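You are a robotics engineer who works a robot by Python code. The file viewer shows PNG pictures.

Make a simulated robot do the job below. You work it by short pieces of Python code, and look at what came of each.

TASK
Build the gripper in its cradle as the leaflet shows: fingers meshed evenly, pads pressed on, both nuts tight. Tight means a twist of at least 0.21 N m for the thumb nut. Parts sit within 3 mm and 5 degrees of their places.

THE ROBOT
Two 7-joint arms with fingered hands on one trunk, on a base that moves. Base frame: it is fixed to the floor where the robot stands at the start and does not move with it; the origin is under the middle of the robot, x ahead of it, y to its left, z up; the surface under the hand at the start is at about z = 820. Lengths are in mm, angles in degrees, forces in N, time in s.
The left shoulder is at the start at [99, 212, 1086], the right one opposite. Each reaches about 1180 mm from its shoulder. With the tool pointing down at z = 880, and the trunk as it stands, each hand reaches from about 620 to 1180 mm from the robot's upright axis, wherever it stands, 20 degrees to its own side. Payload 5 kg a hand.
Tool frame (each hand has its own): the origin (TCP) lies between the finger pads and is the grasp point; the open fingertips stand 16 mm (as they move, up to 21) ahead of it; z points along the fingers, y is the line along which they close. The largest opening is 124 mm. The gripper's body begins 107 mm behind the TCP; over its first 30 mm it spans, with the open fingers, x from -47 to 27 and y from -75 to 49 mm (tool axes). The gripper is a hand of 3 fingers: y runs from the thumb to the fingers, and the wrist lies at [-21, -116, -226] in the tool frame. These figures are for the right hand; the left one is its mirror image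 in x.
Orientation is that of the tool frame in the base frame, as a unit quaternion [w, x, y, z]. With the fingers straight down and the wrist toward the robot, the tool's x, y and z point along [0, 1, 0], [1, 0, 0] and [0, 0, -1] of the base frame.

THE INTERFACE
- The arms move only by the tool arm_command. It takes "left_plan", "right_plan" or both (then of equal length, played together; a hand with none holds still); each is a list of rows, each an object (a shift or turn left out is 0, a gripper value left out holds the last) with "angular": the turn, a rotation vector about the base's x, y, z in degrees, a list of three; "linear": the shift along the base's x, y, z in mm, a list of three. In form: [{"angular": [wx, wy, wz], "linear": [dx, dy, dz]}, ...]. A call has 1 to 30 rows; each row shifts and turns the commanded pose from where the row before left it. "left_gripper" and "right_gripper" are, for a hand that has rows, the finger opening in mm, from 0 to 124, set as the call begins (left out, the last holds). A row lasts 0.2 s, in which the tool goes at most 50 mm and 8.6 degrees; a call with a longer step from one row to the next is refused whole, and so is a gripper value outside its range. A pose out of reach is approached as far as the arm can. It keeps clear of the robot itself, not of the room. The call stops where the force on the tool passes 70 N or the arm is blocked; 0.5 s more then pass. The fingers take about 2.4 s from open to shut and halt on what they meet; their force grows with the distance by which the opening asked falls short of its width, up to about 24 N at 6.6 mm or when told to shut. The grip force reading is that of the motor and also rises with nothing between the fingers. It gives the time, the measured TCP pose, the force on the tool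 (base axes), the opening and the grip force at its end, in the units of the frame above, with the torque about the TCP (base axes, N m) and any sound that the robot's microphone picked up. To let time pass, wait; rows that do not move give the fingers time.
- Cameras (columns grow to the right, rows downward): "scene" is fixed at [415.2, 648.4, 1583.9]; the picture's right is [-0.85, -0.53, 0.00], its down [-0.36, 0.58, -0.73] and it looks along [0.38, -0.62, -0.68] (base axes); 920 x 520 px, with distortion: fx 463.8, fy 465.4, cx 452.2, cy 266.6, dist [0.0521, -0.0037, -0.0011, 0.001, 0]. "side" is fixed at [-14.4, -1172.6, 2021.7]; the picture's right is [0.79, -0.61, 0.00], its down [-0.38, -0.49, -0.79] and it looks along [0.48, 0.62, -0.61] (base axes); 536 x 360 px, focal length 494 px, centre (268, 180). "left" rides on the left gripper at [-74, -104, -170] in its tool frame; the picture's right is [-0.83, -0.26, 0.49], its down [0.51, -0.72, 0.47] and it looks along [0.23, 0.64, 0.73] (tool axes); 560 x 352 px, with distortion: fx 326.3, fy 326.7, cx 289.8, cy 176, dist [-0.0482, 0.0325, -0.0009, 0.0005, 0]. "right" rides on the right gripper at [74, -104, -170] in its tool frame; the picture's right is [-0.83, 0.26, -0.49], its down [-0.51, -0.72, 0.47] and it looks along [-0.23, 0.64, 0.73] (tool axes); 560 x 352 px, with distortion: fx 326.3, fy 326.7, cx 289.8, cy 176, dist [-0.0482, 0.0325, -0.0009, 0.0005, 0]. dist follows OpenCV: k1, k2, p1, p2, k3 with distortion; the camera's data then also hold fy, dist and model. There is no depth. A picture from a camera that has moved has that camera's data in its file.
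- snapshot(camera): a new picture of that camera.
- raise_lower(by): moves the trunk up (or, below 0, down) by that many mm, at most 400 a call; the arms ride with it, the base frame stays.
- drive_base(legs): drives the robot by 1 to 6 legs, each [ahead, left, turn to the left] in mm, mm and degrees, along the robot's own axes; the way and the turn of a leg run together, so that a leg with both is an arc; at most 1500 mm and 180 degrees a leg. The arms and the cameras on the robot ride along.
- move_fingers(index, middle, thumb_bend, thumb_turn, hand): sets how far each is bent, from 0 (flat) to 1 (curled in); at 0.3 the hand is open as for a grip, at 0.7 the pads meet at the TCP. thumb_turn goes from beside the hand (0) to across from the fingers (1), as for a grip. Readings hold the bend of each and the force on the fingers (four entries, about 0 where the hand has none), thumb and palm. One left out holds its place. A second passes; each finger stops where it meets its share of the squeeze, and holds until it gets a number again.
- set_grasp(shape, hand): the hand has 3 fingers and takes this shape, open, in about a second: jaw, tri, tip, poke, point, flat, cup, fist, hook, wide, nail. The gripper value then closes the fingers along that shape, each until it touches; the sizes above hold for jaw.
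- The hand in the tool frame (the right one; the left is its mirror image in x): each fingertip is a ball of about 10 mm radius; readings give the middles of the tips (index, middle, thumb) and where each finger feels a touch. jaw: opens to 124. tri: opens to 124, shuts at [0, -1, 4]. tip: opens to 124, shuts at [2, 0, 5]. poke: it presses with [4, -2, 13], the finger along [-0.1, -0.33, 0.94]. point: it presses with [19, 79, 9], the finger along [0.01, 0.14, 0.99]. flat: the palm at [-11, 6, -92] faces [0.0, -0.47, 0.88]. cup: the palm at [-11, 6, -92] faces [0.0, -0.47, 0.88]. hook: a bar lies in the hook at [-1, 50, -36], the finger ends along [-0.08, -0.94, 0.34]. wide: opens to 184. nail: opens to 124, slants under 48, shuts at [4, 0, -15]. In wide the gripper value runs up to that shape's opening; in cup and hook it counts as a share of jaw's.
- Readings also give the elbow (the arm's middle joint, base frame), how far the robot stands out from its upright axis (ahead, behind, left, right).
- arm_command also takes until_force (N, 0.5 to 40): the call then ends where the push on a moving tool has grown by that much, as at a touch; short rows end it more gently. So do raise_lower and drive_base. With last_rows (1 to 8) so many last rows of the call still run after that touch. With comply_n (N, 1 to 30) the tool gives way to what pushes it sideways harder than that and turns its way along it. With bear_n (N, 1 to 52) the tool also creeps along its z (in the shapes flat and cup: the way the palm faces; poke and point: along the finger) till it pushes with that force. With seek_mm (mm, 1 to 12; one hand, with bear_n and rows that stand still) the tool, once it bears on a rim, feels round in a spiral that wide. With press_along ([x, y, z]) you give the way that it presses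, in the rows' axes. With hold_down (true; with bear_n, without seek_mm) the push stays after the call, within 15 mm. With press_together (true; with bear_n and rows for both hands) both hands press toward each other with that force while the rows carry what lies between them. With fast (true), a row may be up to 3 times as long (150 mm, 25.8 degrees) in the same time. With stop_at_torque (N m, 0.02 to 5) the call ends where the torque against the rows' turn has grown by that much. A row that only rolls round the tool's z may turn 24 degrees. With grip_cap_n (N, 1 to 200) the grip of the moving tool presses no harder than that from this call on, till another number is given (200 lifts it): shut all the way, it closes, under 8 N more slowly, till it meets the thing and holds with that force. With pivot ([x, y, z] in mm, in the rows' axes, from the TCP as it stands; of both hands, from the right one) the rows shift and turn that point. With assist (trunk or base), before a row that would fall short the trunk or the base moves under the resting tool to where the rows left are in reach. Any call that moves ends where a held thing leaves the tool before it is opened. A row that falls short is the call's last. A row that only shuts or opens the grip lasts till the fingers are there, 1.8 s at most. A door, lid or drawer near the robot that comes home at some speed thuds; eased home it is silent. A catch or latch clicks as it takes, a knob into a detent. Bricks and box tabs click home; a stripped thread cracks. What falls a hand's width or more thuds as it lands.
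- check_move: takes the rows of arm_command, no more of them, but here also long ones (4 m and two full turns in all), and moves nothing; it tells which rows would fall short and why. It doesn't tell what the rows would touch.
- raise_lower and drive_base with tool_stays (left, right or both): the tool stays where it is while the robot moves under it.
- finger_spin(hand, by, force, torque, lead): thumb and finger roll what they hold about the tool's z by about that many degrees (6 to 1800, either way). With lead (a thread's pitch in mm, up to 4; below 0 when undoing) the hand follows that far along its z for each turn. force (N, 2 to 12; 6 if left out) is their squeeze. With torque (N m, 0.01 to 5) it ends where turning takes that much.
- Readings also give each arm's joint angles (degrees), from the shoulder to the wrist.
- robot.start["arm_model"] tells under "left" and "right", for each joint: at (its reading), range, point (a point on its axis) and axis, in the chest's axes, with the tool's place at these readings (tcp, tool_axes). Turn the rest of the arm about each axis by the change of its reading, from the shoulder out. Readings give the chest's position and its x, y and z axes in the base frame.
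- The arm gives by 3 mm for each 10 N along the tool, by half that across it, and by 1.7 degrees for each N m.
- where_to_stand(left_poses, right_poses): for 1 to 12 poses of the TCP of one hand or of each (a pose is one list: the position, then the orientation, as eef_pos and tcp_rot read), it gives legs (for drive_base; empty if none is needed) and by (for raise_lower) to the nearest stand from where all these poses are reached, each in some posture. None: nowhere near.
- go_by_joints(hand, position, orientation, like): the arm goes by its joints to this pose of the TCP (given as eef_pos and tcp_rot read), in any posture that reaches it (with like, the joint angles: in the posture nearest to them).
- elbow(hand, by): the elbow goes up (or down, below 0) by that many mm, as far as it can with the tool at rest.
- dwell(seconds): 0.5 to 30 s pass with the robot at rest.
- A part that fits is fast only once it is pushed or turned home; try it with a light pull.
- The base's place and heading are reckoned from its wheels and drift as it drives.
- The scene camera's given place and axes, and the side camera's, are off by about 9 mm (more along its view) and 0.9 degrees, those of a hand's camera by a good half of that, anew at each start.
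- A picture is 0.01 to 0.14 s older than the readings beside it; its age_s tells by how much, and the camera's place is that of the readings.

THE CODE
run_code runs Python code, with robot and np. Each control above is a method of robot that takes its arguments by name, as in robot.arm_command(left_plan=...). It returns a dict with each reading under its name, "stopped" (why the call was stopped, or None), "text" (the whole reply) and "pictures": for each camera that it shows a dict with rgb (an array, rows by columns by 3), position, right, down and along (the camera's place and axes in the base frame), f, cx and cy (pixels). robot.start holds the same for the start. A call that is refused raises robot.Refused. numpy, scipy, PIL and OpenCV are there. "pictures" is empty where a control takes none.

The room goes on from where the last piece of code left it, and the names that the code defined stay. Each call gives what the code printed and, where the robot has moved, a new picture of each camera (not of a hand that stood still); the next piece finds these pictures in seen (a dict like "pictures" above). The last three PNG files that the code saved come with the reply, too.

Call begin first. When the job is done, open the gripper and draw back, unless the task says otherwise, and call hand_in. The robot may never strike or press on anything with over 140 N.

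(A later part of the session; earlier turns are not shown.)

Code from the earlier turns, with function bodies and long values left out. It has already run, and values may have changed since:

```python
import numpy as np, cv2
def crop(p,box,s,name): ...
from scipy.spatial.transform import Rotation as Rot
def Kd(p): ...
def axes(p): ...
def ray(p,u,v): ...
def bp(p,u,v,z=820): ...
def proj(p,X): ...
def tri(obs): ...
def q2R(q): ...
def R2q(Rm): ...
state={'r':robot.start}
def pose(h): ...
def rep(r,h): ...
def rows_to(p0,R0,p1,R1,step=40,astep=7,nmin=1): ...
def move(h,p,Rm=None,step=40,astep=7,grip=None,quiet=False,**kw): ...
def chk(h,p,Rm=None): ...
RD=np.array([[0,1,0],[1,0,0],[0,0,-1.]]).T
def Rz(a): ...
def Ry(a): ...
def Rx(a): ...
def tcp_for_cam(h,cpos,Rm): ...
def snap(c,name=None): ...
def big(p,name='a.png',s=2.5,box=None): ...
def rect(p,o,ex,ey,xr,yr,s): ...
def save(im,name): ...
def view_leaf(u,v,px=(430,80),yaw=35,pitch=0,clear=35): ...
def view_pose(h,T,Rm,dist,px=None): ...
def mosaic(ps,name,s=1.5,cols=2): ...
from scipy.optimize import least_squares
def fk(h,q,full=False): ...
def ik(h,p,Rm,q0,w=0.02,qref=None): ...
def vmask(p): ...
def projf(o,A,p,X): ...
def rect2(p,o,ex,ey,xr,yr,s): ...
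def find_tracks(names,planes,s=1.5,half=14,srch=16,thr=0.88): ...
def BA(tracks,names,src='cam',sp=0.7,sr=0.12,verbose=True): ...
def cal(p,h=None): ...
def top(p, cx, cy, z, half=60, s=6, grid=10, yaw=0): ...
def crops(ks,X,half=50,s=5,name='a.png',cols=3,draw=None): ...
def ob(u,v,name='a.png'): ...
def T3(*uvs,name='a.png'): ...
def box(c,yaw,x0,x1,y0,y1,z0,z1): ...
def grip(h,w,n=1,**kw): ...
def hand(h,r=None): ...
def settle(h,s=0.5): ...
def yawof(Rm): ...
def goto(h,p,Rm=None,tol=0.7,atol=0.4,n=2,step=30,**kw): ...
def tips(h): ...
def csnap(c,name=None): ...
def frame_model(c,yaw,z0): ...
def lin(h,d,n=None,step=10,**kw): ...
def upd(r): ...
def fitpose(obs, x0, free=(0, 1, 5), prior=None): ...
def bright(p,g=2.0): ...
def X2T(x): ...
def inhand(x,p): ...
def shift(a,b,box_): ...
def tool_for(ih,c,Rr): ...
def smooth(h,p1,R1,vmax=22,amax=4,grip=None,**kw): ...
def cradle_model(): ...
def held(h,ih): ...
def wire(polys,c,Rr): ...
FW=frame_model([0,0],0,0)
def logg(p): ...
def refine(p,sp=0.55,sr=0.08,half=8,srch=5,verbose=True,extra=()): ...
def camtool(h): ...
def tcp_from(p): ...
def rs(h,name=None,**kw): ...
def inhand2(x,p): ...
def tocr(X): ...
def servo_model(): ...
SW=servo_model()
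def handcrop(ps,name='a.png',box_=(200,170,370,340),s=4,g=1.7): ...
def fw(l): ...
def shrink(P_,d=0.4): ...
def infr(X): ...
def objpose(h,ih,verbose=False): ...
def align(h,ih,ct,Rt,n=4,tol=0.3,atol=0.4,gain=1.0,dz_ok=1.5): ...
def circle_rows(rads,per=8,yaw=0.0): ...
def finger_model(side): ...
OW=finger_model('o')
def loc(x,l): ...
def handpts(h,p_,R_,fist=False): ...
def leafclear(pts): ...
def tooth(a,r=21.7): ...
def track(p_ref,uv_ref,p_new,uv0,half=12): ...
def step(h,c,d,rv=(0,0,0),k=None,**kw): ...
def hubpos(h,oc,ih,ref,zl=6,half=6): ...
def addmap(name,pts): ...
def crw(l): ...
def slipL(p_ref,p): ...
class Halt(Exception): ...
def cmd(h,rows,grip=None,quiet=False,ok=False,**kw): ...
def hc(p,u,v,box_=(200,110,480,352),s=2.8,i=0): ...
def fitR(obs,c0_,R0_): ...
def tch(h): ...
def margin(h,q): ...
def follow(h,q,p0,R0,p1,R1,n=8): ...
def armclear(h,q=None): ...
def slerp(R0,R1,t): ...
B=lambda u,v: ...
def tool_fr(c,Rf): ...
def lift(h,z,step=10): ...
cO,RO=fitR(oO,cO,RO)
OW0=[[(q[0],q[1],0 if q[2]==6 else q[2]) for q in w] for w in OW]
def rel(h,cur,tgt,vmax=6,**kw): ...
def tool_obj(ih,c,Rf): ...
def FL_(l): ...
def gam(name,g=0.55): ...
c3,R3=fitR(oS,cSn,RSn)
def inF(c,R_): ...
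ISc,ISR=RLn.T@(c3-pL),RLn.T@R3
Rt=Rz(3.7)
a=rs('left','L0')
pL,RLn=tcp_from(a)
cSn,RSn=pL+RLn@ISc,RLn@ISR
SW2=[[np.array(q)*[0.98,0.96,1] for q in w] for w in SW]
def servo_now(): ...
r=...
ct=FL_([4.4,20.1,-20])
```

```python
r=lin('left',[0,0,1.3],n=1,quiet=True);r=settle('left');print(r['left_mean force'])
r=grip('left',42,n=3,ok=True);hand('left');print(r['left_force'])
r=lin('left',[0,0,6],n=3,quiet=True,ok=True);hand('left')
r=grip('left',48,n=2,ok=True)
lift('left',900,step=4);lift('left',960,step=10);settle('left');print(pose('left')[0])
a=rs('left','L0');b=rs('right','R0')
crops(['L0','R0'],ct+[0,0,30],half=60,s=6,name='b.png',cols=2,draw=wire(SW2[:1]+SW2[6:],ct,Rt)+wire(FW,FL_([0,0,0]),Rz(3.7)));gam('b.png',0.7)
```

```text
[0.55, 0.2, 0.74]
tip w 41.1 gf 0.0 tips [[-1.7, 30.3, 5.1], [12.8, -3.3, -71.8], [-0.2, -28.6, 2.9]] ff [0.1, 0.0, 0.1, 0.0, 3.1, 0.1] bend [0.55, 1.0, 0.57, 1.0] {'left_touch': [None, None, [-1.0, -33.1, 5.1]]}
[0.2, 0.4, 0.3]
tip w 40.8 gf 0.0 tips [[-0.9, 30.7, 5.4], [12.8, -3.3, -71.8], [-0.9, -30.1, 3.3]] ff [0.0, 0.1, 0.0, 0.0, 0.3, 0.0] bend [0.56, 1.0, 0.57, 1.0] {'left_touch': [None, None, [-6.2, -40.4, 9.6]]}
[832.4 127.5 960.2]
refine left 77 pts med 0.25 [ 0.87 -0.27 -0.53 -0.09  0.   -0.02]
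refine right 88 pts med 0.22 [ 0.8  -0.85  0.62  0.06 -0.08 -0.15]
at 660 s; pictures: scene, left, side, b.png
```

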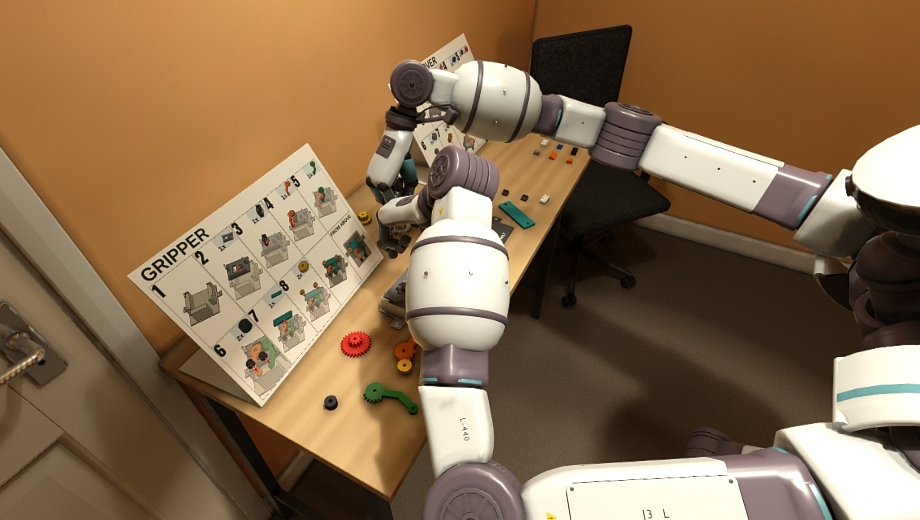

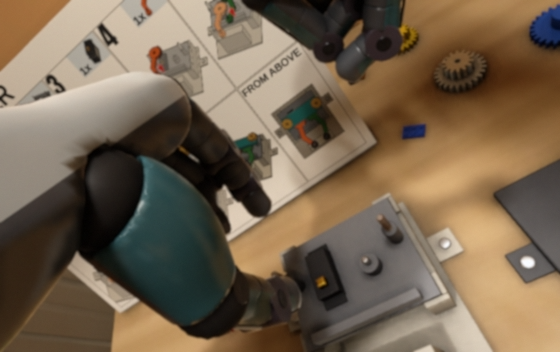

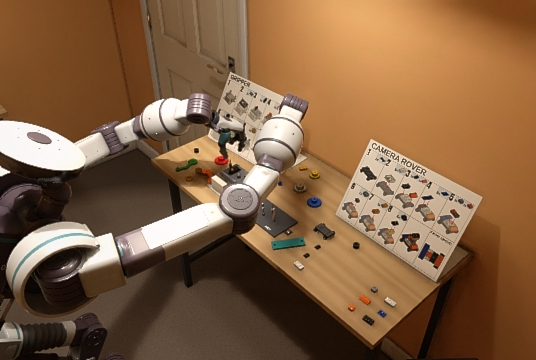

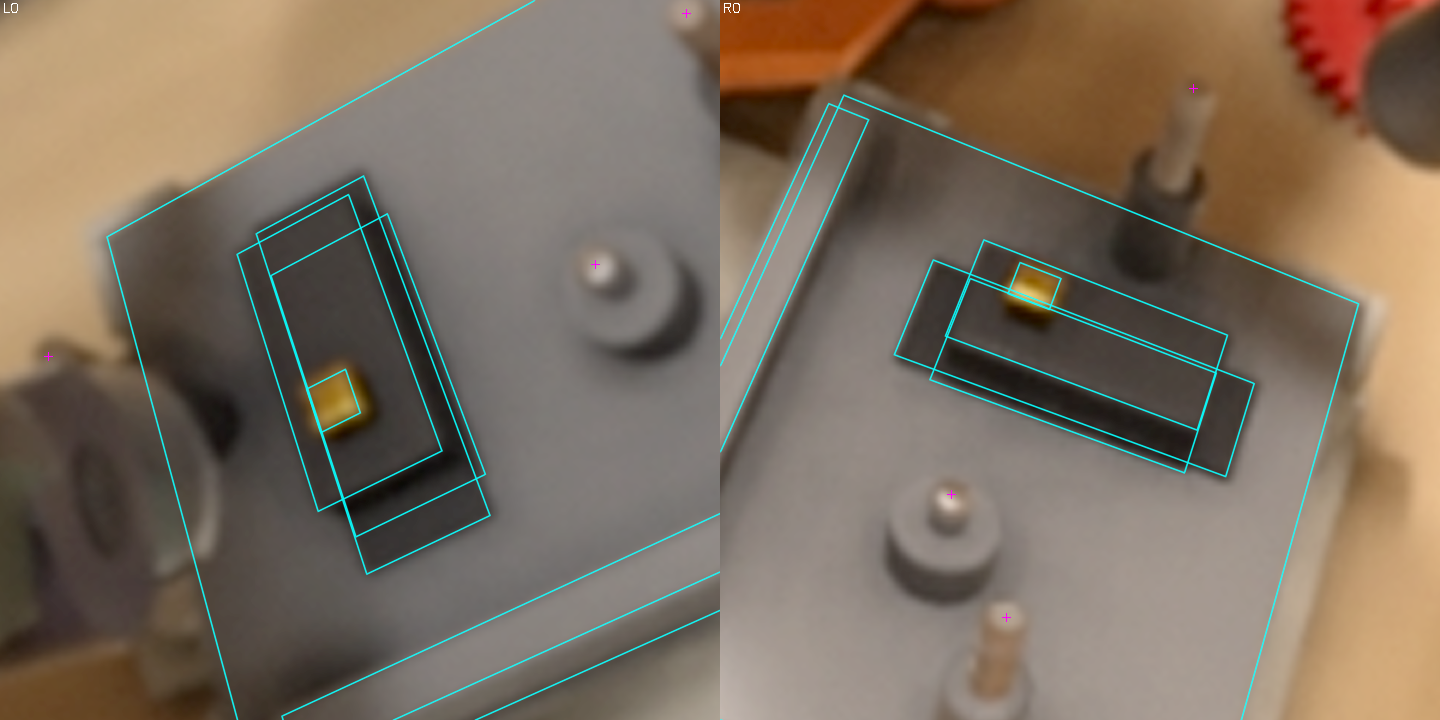

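```python
q,m,e=follow('right',np.array(state['r']['right_joint angles']),*pose('right'),FL_([-5.4,20.2,26]),Rz(120.7)@RD);print(q.round(),m,e)
gl=np.array([-38,10.9,3.5]);nl=np.array([0.277,0.961,0])
def plan_orange():
    n=RO@nl;yaw=np.degrees(np.arctan2(n[1],n[0]));Rt=Rz(yaw)@Ry(-3)@RD
    return cO+RO@gl-Rt@np.array([-1,-0.3,4.6]),Rt,yaw
pO,RLo,yw=plan_orange();print(pO,yw)
r=grip('left',25,n=3,grip_cap_n=5)
smooth('left',[pO[0],pO[1],960],RLo,vmax=12,amax=3,quiet=True)
smooth('left',pO+[0,0,35],RLo,vmax=10,amax=3,quiet=True,until_force=2);settle('left');hand('left')
a=rs('left','L0');b=rs('right','R0')
crops(['L0','R0'],cO+RO@[-35,5,0],half=70,s=5,name='b.png',cols=2,draw=wire(OW0,cO,RO))
```

```text
[118.   8. -67.  57. 106. -92. -71.] 23.412318442912607 0.00047492289660839985
[768.9 199.5 836.9] -8.568971360561102
tip w 27.0 gf 0.2 tips [[-1.4, 21.6, 4.5], [12.5, -3.1, -55.8], [0.1, -23.3, 2.2]] ff [0.0, 0.0, 0.0, 0.1, 0.1, 0.0] bend [0.61, 0.93, 0.61, 1.0] {}
refine left 54 pts med 0.39 [ 0.43 -0.21 -0.48 -0.01  0.07 -0.01]
refine right 96 pts med 0.23 [ 0.81 -0.82  0.64  0.07 -0.07 -0.15]
at 669 s; pictures: scene, left, side, b.png
```

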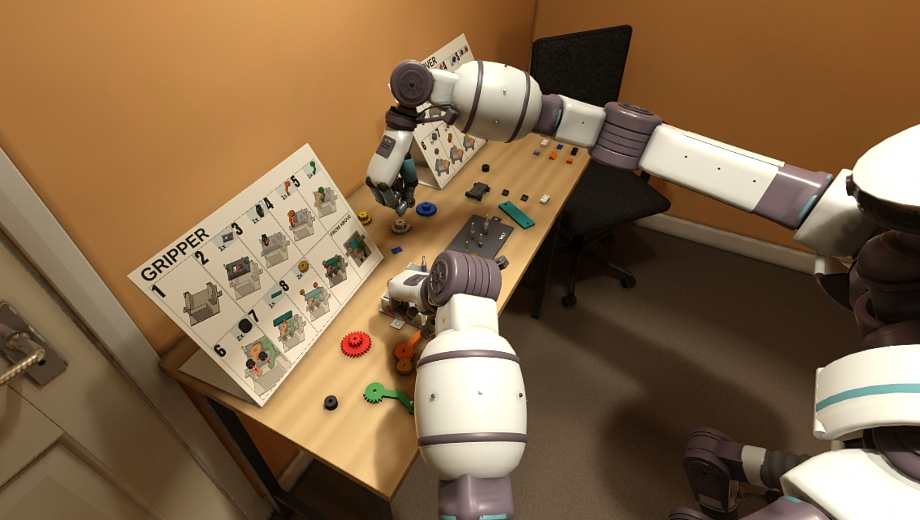

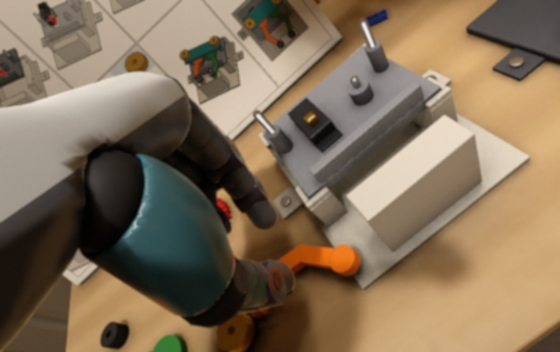

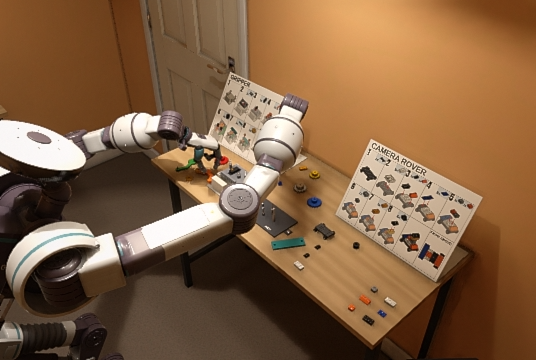

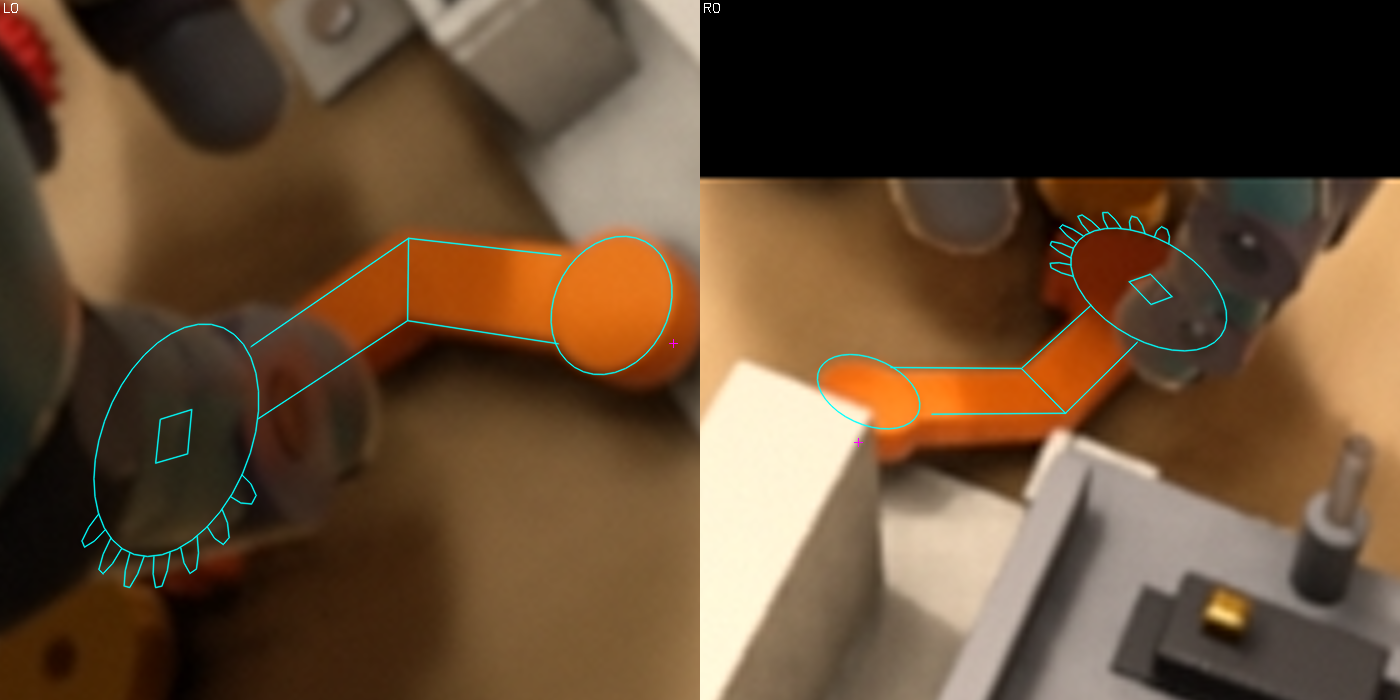

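```python
pL,RLn=tcp_from(a)
rel('left',(pL,RLn),(pO+[0,0,4],RLo),vmax=4,until_force=1.5)
a=rs('left','L0');pL,RLn=tcp_from(a);print(pL-pO,tch('left'))
for i in range(5):
    d=pO-pL if i==0 else np.zeros(3)
    r=lin('left',[d[0],d[1],-1.2],n=1,quiet=True);r=settle('left');print(pose('left')[0],r['left_mean force'],tch('left'))
    if r['left_mean force'][2]>0.7 or tch('left'): break
a=rs('left','L0');b=rs('right','R0');pL,RLn=tcp_from(a);print(pL-pO,[(RO.T@(pL+RLn@np.array(t)-cO)).round(1) for t in state['r']['left_fingertips']])
crops(['L0','R0'],cO+RO@[-35,5,0],half=70,s=5,name='b.png',cols=2,draw=wire(OW0,cO,RO))
```

```text
refine left 39 pts med 0.47 [ 0.44 -0.21 -0.14 -0.04 -0.03  0.09]
[1.  0.3 3.9] None
[766.6 197.5 838.9] [-0.06, 0.18, 0.37] None
[766.8 197.7 838.3] [0.2, -0.05, 0.07] None
[766.8 197.6 838.3] [0.18, 0.25, 1.3] [None, None, [-4.8, -28.5, 16.1]]
refine left 35 pts med 0.38 [-0.46 -0.26  0.49 -0.02 -0.06 -0.01]
refine right 97 pts med 0.2 [ 0.79 -0.93  0.54  0.08 -0.08 -0.15]
[-0.7 -0.4  0.7] [array([-33.7,  31.4,  -0.8]), array([-38.3,  -3.5, -57.4]), array([-44.3, -11.7,   4.2])]
at 675 s; pictures: scene, left, side, b.png
```

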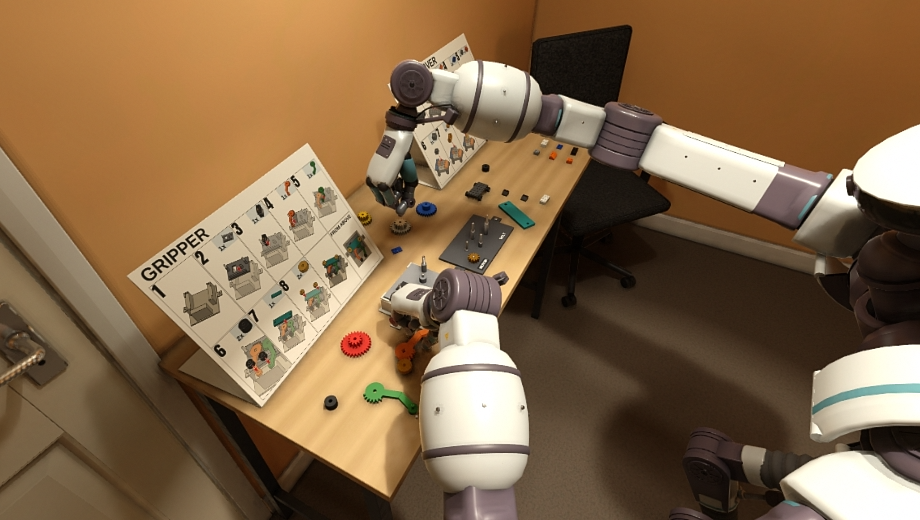

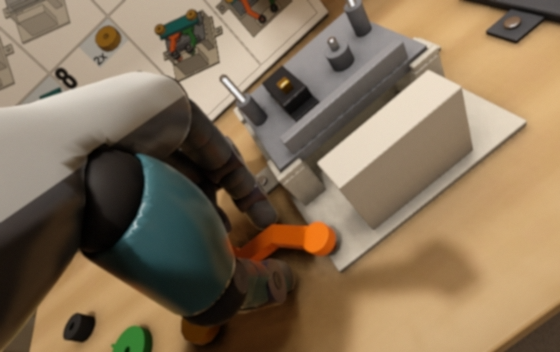

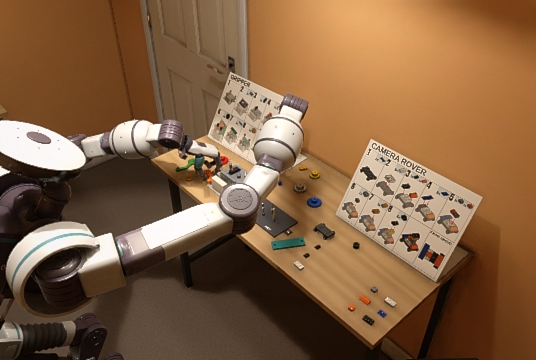

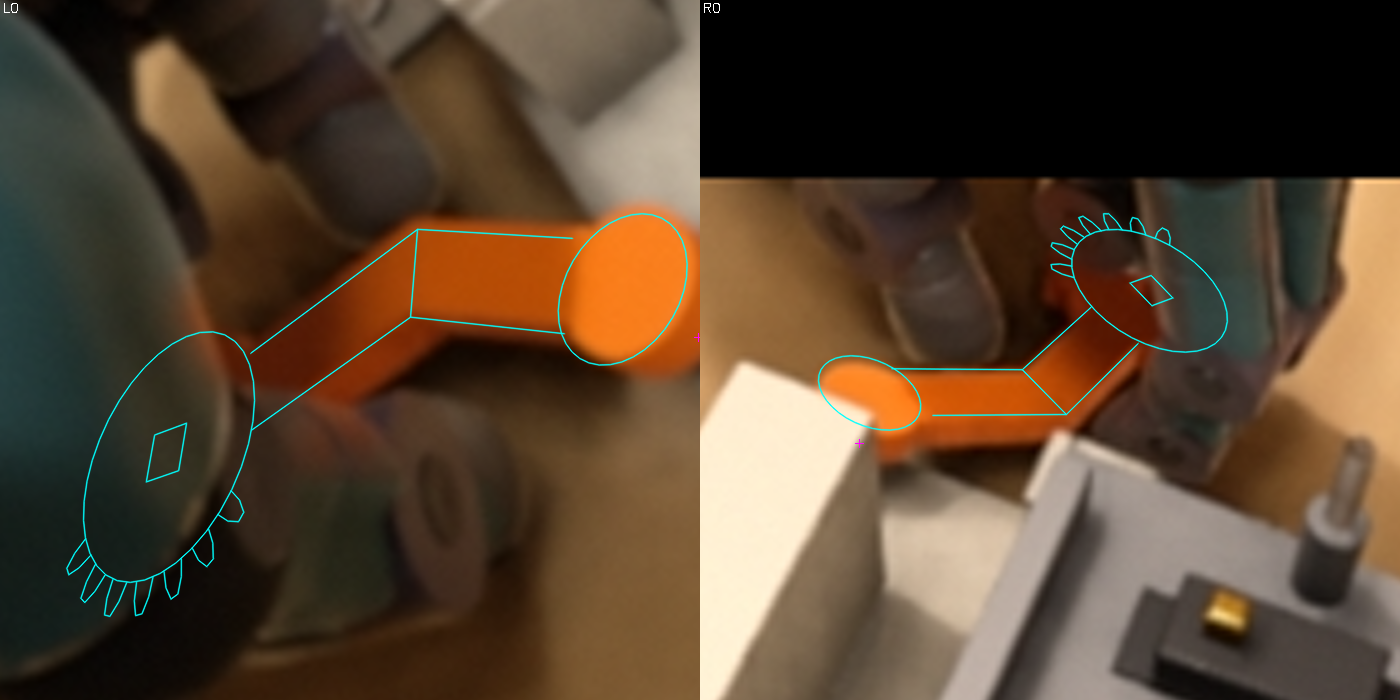

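```python
cth=pL+RLn@np.array([-4.8,-28.5,16.1])
r=step('left',cth+pose('left')[0]-pL,[0.5,0,0.4],RLn[:,0]*1.5);print(state['r']['left_mean force'],tch('left'))
r=grip('left',0,n=5,grip_cap_n=4);r=settle('left');hand('left');print(r['left_mean force'])
a=rs('left','L0');pL,RLn=tcp_from(a)
print([(RO.T@(pL+RLn@np.array(t)-cO)).round(1) for t in tch('left') if t])
r=grip('left',0,n=3,grip_cap_n=10);r=settle('left');hand('left');print(r['left_mean force'])
a=rs('left','L0');b=rs('right','R0');pL,RLn=tcp_from(a)
print([(RO.T@(pL+RLn@np.array(t)-cO)).round(1) for t in tch('left') if t])
crops(['L0','R0'],cO+RO@[-35,5,0],half=80,s=5,name='b.png',cols=2,draw=wire(OW0,cO,RO))
```

```text
[-0.06, 0.24, 1.66] [None, None, [-4.6, -28.4, 15.9]]
tip w 10.6 gf 4.4 tips [[-2.8, 13.0, 5.1], [13.0, -4.4, -66.2], [0.2, -16.3, 3.2]] ff [3.3, 0.1, 0.0, 0.1, 3.5, 0.1] bend [0.67, 0.98, 0.66, 1.0] {'left_touch': [[-3.8, 5.2, 3.8], None, [-0.7, -7.7, 5.3]]}
[-0.17, 0.28, 0.7]
refine left 30 pts med 0.39 [ 0.16  0.18  0.09 -0.02 -0.04  0.06]
[array([-39.4,  17.2,   2.2]), array([-39.4,   4.2,   5.2])]
tip w 8.9 gf 9.8 tips [[-2.7, 12.5, 6.0], [13.3, -1.6, -69.6], [-0.1, -15.6, 3.3]] ff [9.1, 0.1, 0.0, 0.0, 9.4, 0.0] bend [0.68, 1.0, 0.67, 1.0] {'left_touch': [[-2.2, 5.1, 3.8], None, [-1.1, -7.3, 3.9]]}
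[-0.13, 0.39, 0.06]
refine left 31 pts med 0.4 [ 0.13  0.21  0.05 -0.03 -0.04  0.05]
refine right 97 pts med 0.22 [ 0.84 -0.93  0.56  0.07 -0.07 -0.16]
[array([-37.9,  16.6,   2. ]), array([-39.9,   4.4,   3.8])]
at 680 s; pictures: scene, left, side, b.png
```

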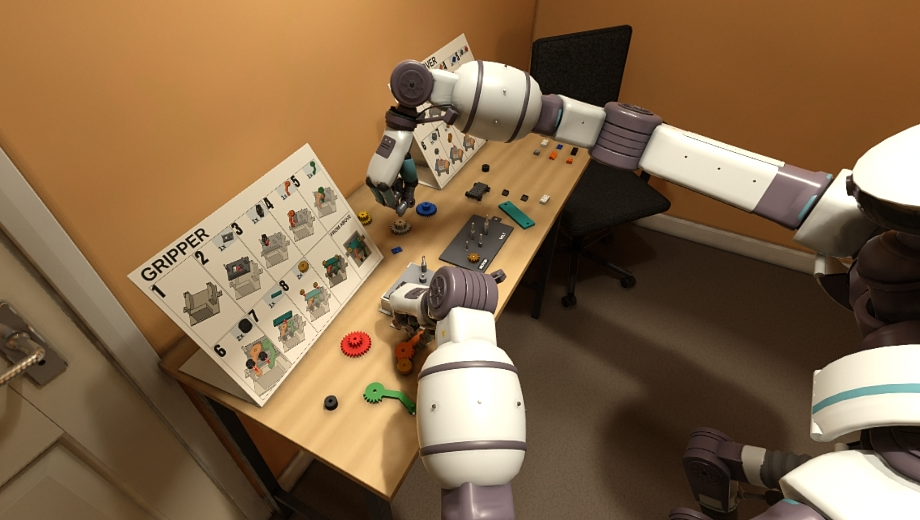

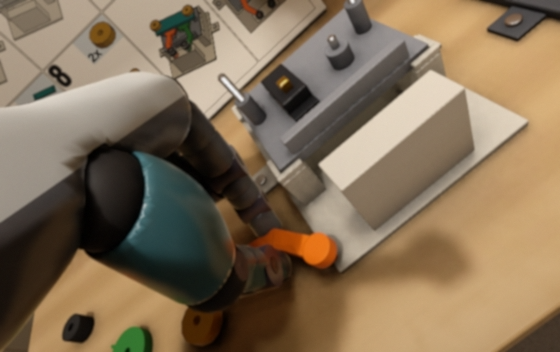

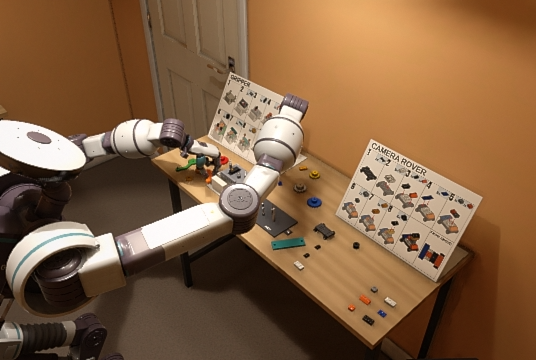

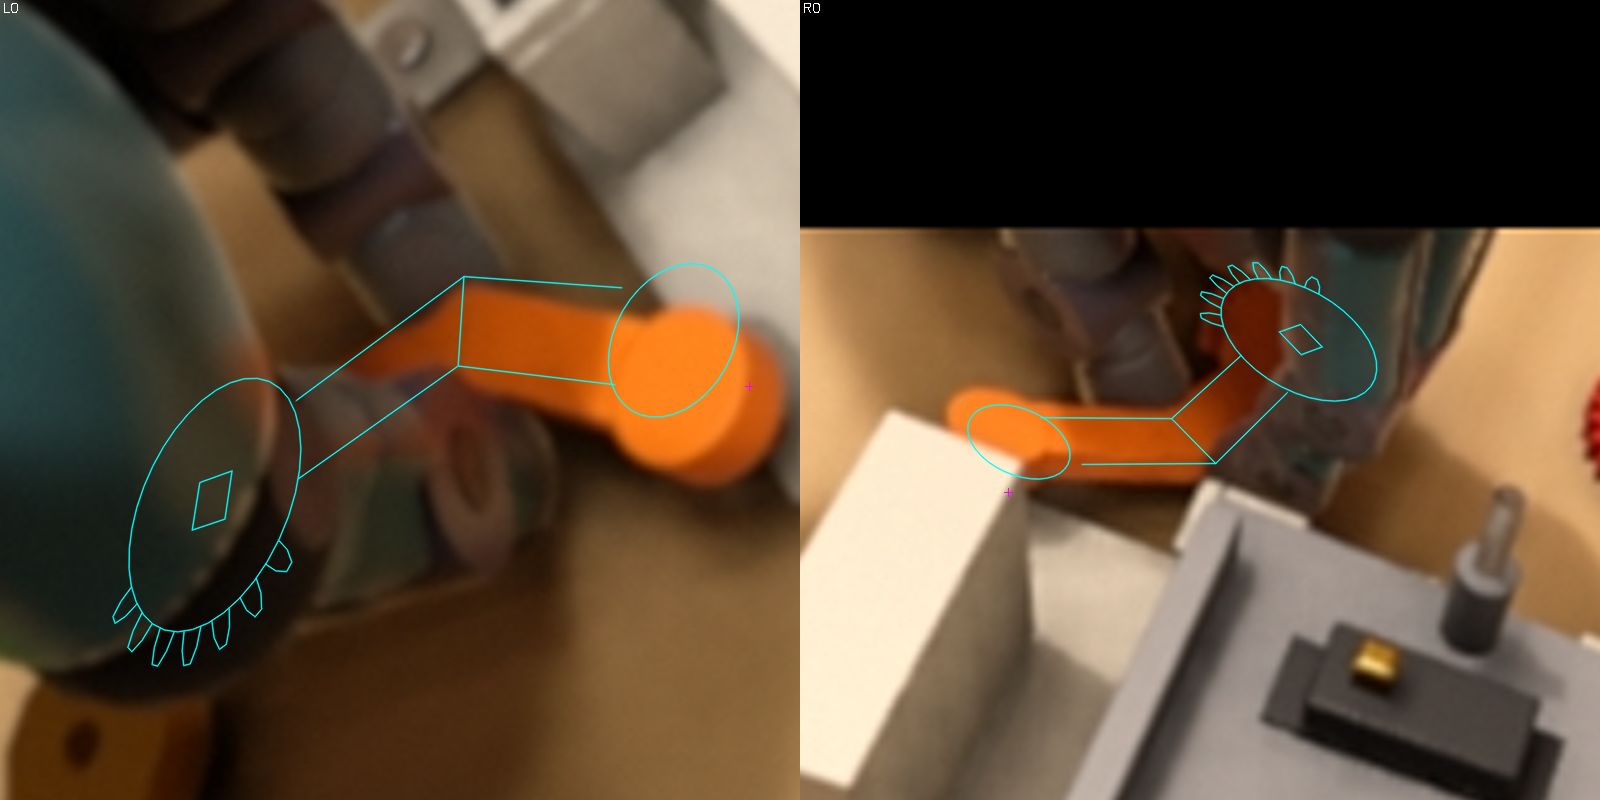

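```python
cp=cO+RO@gl;RO2=Rz(-5)@RO;cO2=cp-RO2@gl+[-1.3,0,0]
IOc,IOR=RLn.T@(cO2-pL),RLn.T@RO2
r=lin('left',[0,0,12],n=6,quiet=True);r=settle('left');hand('left')
r=lin('left',[0,0,38],n=8,quiet=True);r=settle('left',1);hand('left');print(r['left_mean force'])
a=rs('left','L0');pL,RLn=tcp_from(a)
crops(['L0'],pL,half=100,s=4,name='b.png',cols=2,draw=wire(OW0,pL+RLn@IOc,RLn@IOR))
```

```text
tip w 8.9 gf 9.6 tips [[-2.7, 12.5, 6.0], [13.3, -1.6, -69.6], [-0.1, -15.6, 3.3]] ff [9.1, 0.1, 0.0, 0.0, 9.1, 0.0] bend [0.68, 1.0, 0.67, 1.0] {'left_touch': [[-2.3, 5.9, 4.2], None, [-1.0, -7.5, 3.7]]}
tip w 8.9 gf 10.0 tips [[-2.7, 12.5, 6.0], [13.3, -1.6, -69.6], [-0.1, -15.6, 3.3]] ff [9.1, 0.0, 0.0, 0.0, 9.1, 0.1] bend [0.68, 1.0, 0.67, 1.0] {'left_touch': [[-1.9, 4.4, 4.3], None, [-0.6, -6.4, 4.1]]}
[0.51, 0.23, -0.36]
refine left 61 pts med 0.45 [ 0.18  0.03  0.17 -0.   -0.08 -0.06]
at 685 s; pictures: scene, left, side, b.png
```

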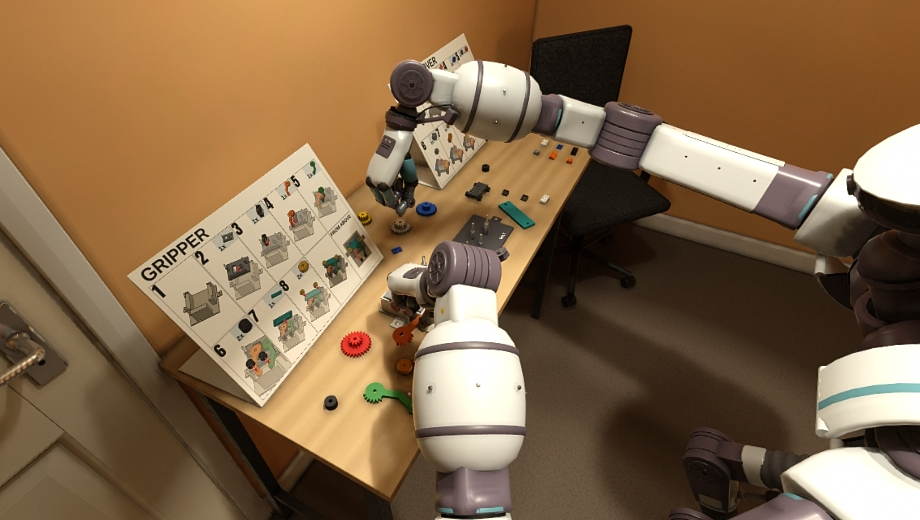

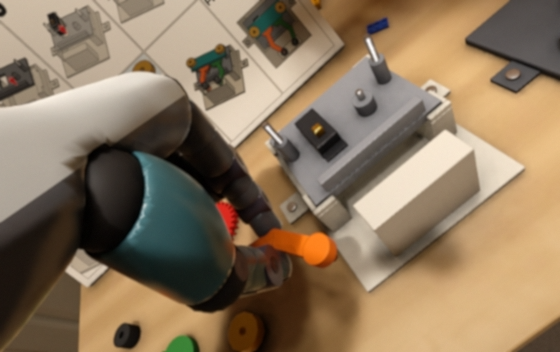

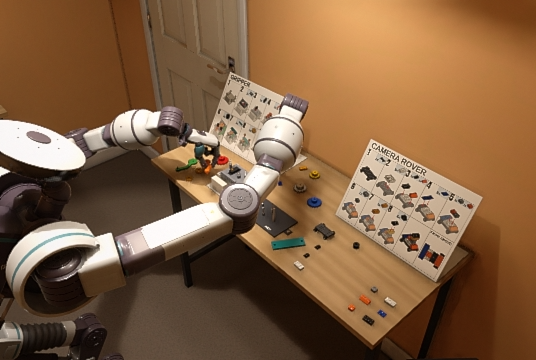

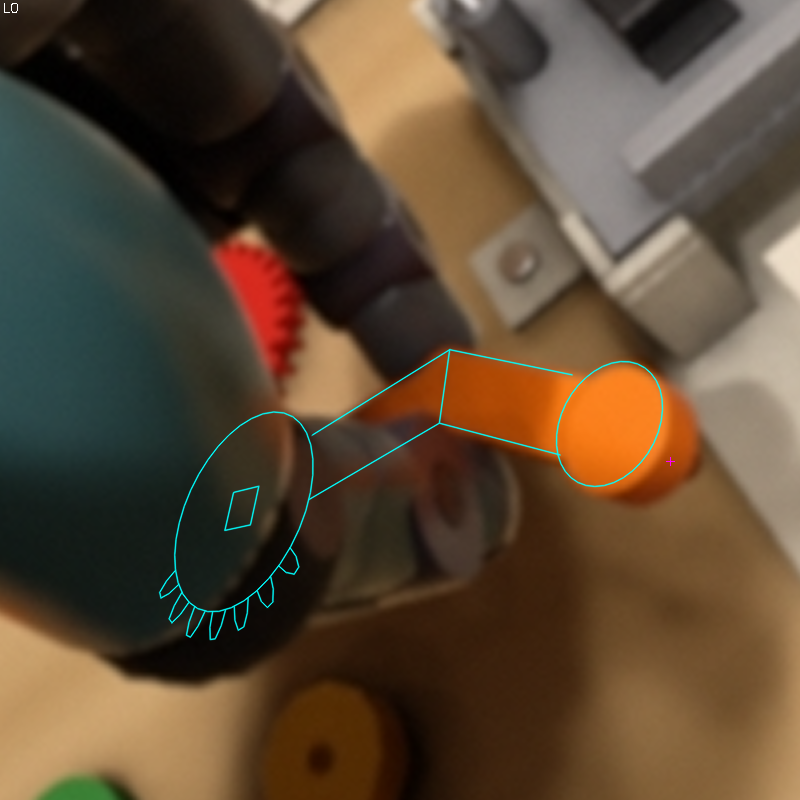

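```python
RH=Rx(80)@Rz(-95);PH=np.array([780,100,1000.])
RRh=RH@Rz(117)@RD;pRs=PH+RH@np.array([0,0,110.])
pLh,RLh=tool_obj((IOc,IOR),PH,RH);print(pLh,RLh.round(2),pRs)
smooth('right',[850,-50,1030],Rz(50)@RD,vmax=20,amax=4,quiet=True)
chk('right',pRs,RRh)
p0_,R0_=pose('right')
for t in (0.5,1.0):
    smooth('right',p0_+(pRs-p0_)*t,slerp(R0_,RRh,t),vmax=20,amax=4,quiet=True)
    c_=armclear('right');print(c_,state['r']['right_joint angles'])
    if c_[0]<100: raise Halt('arm low')
r=upd(robot.set_grasp(shape='tip',hand='right'));r=grip('right',52,n=2,grip_cap_n=4);hand('right')
lin('left',[0,0,80],step=12,quiet=True)
chk('left',pLh,RLh)
p0_,R0_=pose('left')
for t in (0.33,0.66,1.0):
    smooth('left',p0_+(pLh-p0_)*t,slerp(R0_,RLh,t),vmax=12,amax=3,quiet=True)
    c_=armclear('left');print(c_,state['r']['left_joint angles'],tch('left'))
    if c_[0]<100 or tch('left') is None: raise Halt('check')
```

```text
[ 795.   107.7 1035.2] [[-0.4  0.9  0.1]
 [-0.   0.1 -1. ]
 [-0.9 -0.4 -0. ]] [ 780.    -8.3 1019.1]
every row is in reach
right fingertips at the last pose, as now bent (base frame): [[771.0, -75.0, 1036.0], [777.0, -79.0, 1015.0], [788.0, -25.0, 1055.0]]
(np.float64(255.0), array([ 451., -525.,  987.]), array([ 755., -245., 1148.]), np.float64(992.0)) [108.2, 44.2, -55.9, 97.9, 97.8, -49.2, 18.8]
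(np.float64(165.0), array([ 381., -550.,  892.]), array([ 681., -242.,  996.]), np.float64(942.0)) [88.1, 48.3, -51.2, 109.8, 97.5, -12.2, 39.4]
tip w 51.2 gf 0.0 tips [[0.0, 35.5, 4.6], [-13.1, -3.8, -56.2], [0.4, -37.0, 3.6]] ff [0.0, 0.1, 0.0, 0.1, 0.0, 0.0] bend [0.53, 0.93, 0.53, 1.0] {}
every row is in reach
left fingertips at the last pose, as now bent (base frame): [[809.0, 105.0, 1032.0], [782.0, 179.0, 1026.0], [784.0, 104.0, 1042.0]]
(np.float64(251.0), array([408., 551., 940.]), array([ 674.,  295., 1184.]), np.float64(977.0)) [96.4, 47.6, -36.4, 109.8, 69.1, -83.4, 58.7] [[-3.2, 5.7, 5.1], None, [-0.9, -5.2, 3.9]]
(np.float64(222.0), array([385., 542., 884.]), array([ 680.,  333., 1140.]), np.float64(973.0)) [86.0, 45.5, -26.1, 108.8, 77.3, -71.5, 75.0] [[-2.2, 5.6, 5.1], None, [-0.8, -5.6, 3.5]]
(np.float64(185.0), array([359., 512., 812.]), array([ 662.,  322., 1072.]), np.float64(974.0)) [74.7, 40.2, -18.7, 112.4, 75.8, -56.4, 97.4] [[-2.0, 5.5, 4.8], None, [0.3, -6.2, 4.0]]
at 711 s; pictures: scene, right, left, side
```

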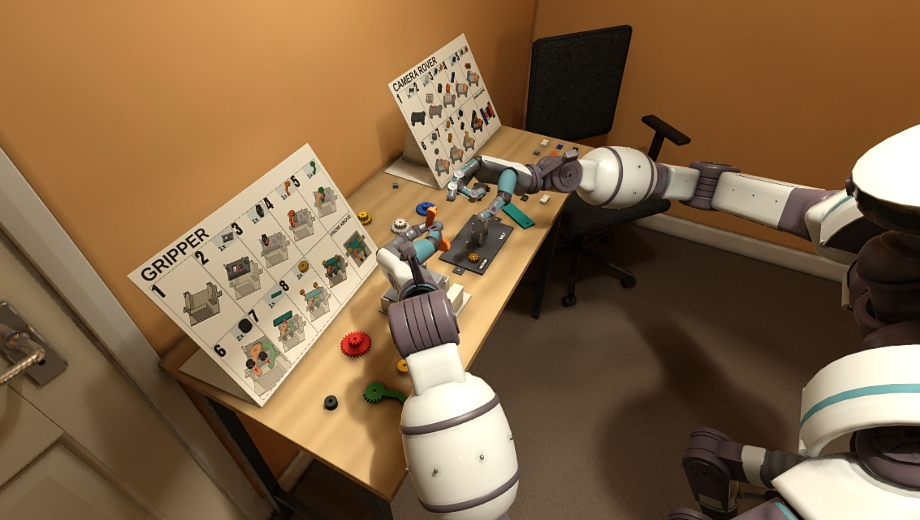

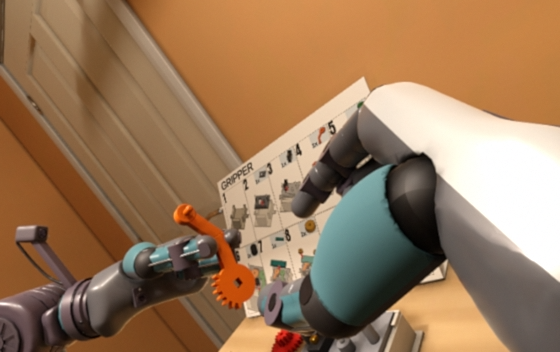

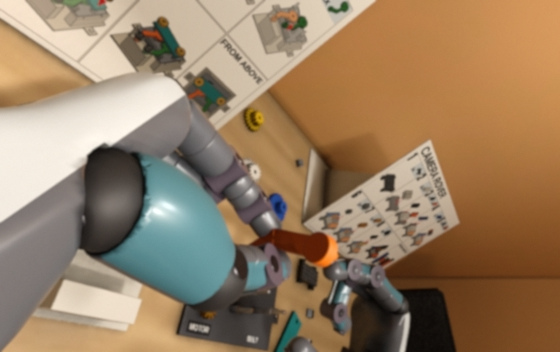

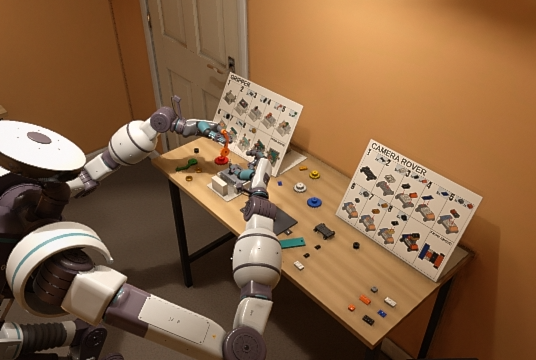

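```python
settle('left');a=rs('left','L0');b=rs('right','R0');pL,RLn=tcp_from(a);cOn,ROn=pL+RLn@IOc,RLn@IOR
smooth('right',cOn+ROn@np.array([0,0,38.]),ROn@Rz(117)@RD,vmax=10,amax=2,quiet=True);settle('right')
b=rs('right','R1');print(armclear('right'))
OW7=[[(q[0],q[1],7 if q[2]==6 else q[2]) for q in w] for w in OW]
crops(['L0','R0','R1'],cOn+ROn@[-33,0,3],half=80,s=4,name='a.png',cols=3,draw=wire(OW7,cOn,ROn))
crops(['R0','R1'],cOn+ROn@[-33,0,3],half=80,s=5,name='b.png',cols=3)
```

```text
refine left 18 pts med 0.4 [-0.58  0.45 -0.04 -0.07  0.03 -0.02]
refine right 7 pts med 0.17 [-0.18  0.15 -0.04 -0.01  0.01  0.06]
refine: few points 0
(np.float64(143.0), array([ 410., -492.,  847.]), array([ 680., -168.,  983.]), np.float64(928.0))
at 714 s; pictures: scene, right, side, a.png, b.png
```

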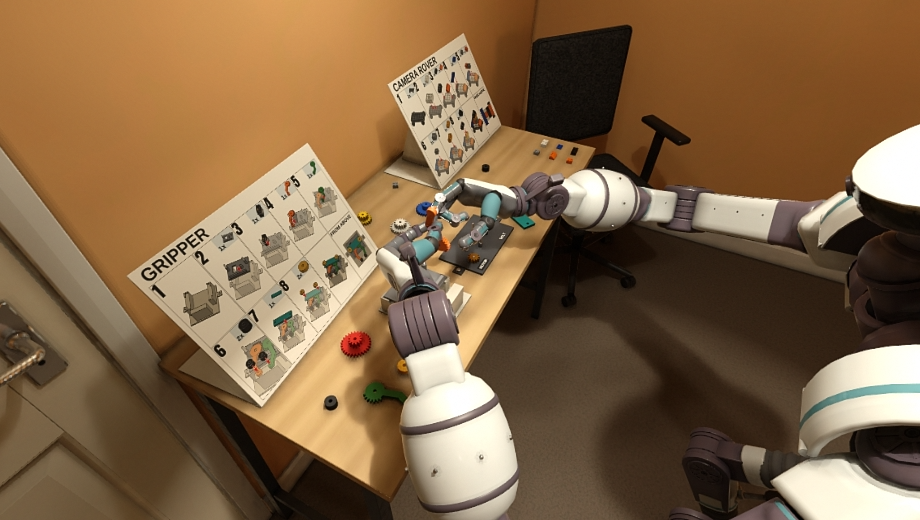

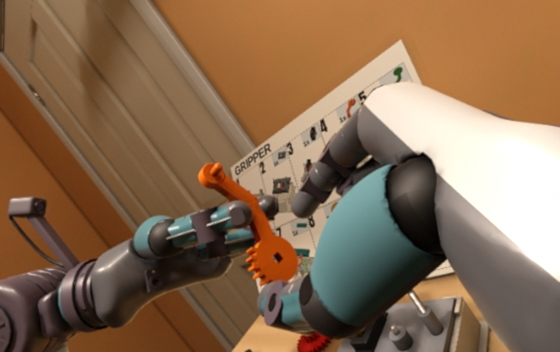

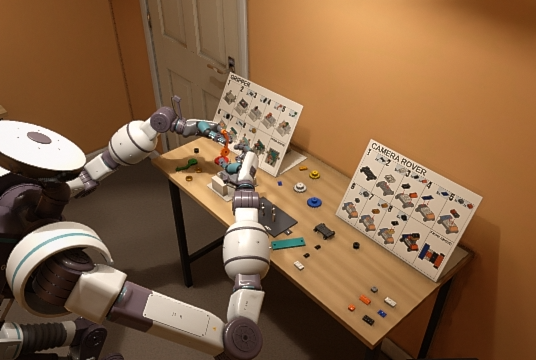

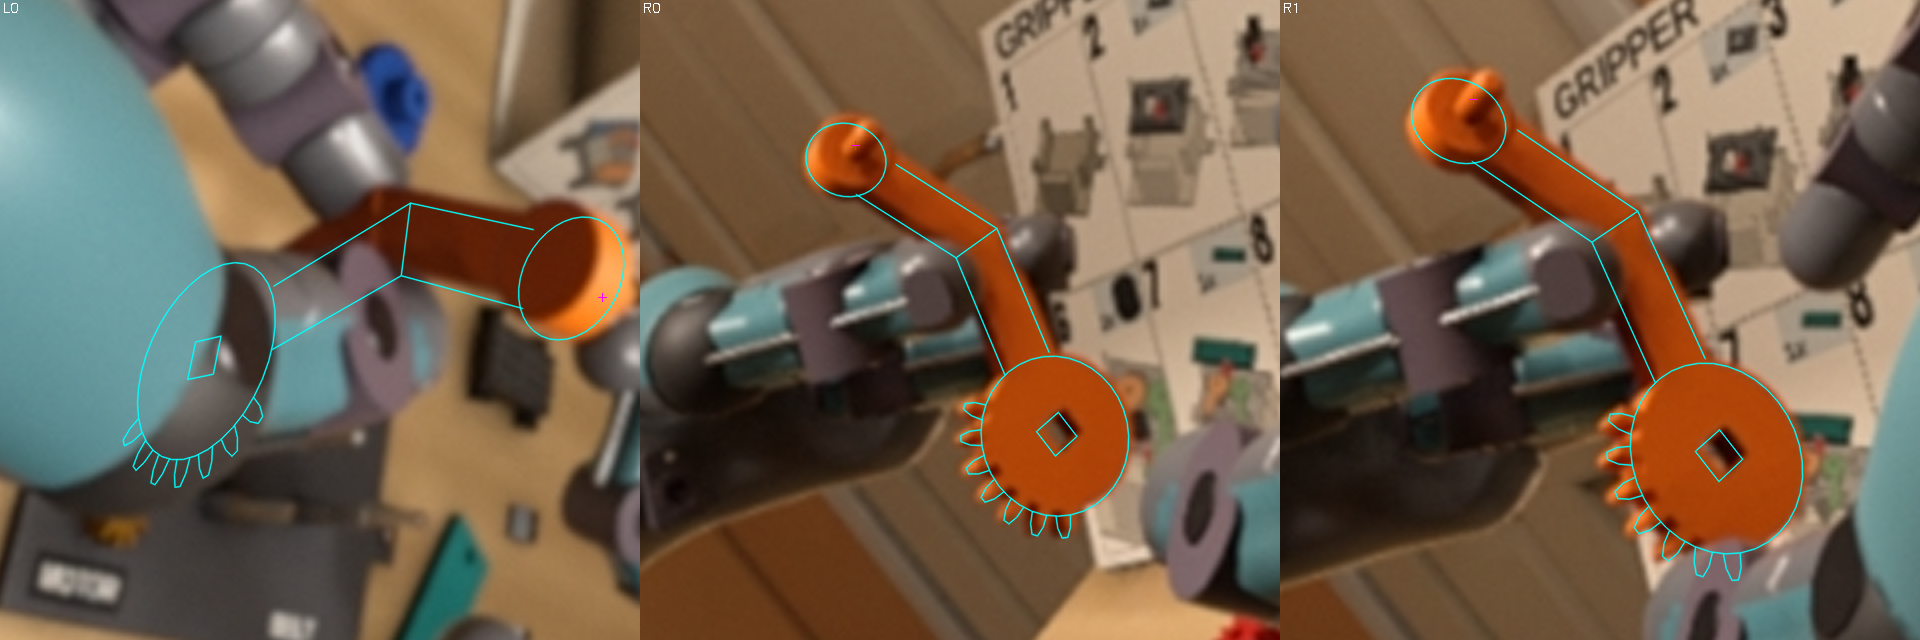

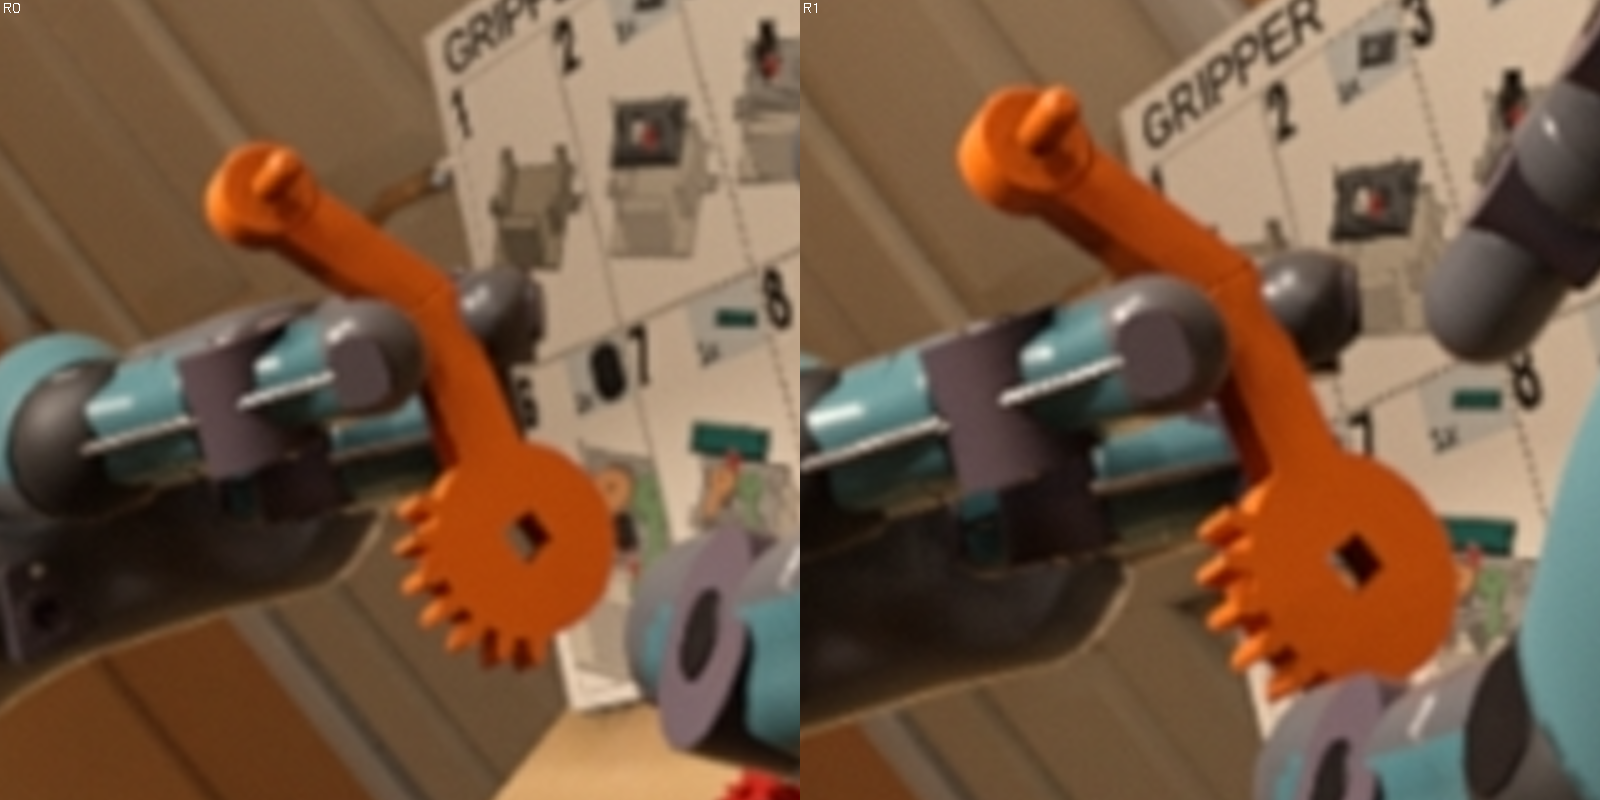

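```python
def fitT(obsf,c0_,R0_,T0):
    def f(v):
        Rr=Rot.from_rotvec(v[3:6],degrees=True).as_matrix()@R0_
        return np.concatenate([proj(p,c0_+v[:3]+Rr@np.array(l,float))[0]-[u,v_] for l,(p,u,v_) in obsf(*v[6:])])
    s=least_squares(f,np.r_[np.zeros(6),T0]);Rr=Rot.from_rotvec(s.x[3:6],degrees=True).as_matrix()@R0_
    with np.printoptions(precision=2): print('fit',c0_+s.x[:3],'d',s.x[:3],'drot',s.x[3:6],'par',s.x[6:],'rms',np.sqrt((s.fun**2).mean()).round(2))
    return c0_+s.x[:3],Rr,s.x[6:]
def of(T,H):
    tt=lambda a:(21.9*np.cos(np.radians(a)),21.9*np.sin(np.radians(a)),T)
    return [((0,0,T),B(527,536)),((0,0,T),B(1353,560)),((-45.2,19.2,T),B(449,286)),((-45.2,19.2,T),B(1251,264)),((-45.2,6.6,T),B(1208,296)),
    ((-78,0,H),B(286,162)),((-78,0,H),B(1058,103)),((-78,0,T),B(270,190)),((-78,0,T),B(1034,143)),
    ((-78,0,0),ob(541,261)),((-45.2,19.2,0),ob(379,188)),
    ((3.4,3.4,T),B(552,537)),((-3.4,3.4,T),B(530,509)),((3.4,-3.4,T),B(526,563)),((-3.4,-3.4,T),B(503,534)),
    ((3.4,3.4,T),B(1383,565)),((-3.4,3.4,T),B(1355,530)),((3.4,-3.4,T),B(1352,592)),((-3.4,-3.4,T),B(1323,556))]
c4,R4,par=fitT(of,cOn,ROn,[7,17])
OWn=[[(q[0],q[1],par[0] if q[2]==6 else par[1]) for q in w] for w in OW]
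crops(['L0','R0','R1'],cOn+ROn@[-33,0,3],half=80,s=4,name='a.png',cols=3,draw=wire(OWn,c4,R4)+wire(OW0,c4,R4))
```

```text
fit [778.09  98.35 998.64] d [-0.87 -2.32  0.55] drot [-0.39  2.09  5.93] par [ 7.75 17.99] rms 0.64
at 714 s; pictures: a.png
```

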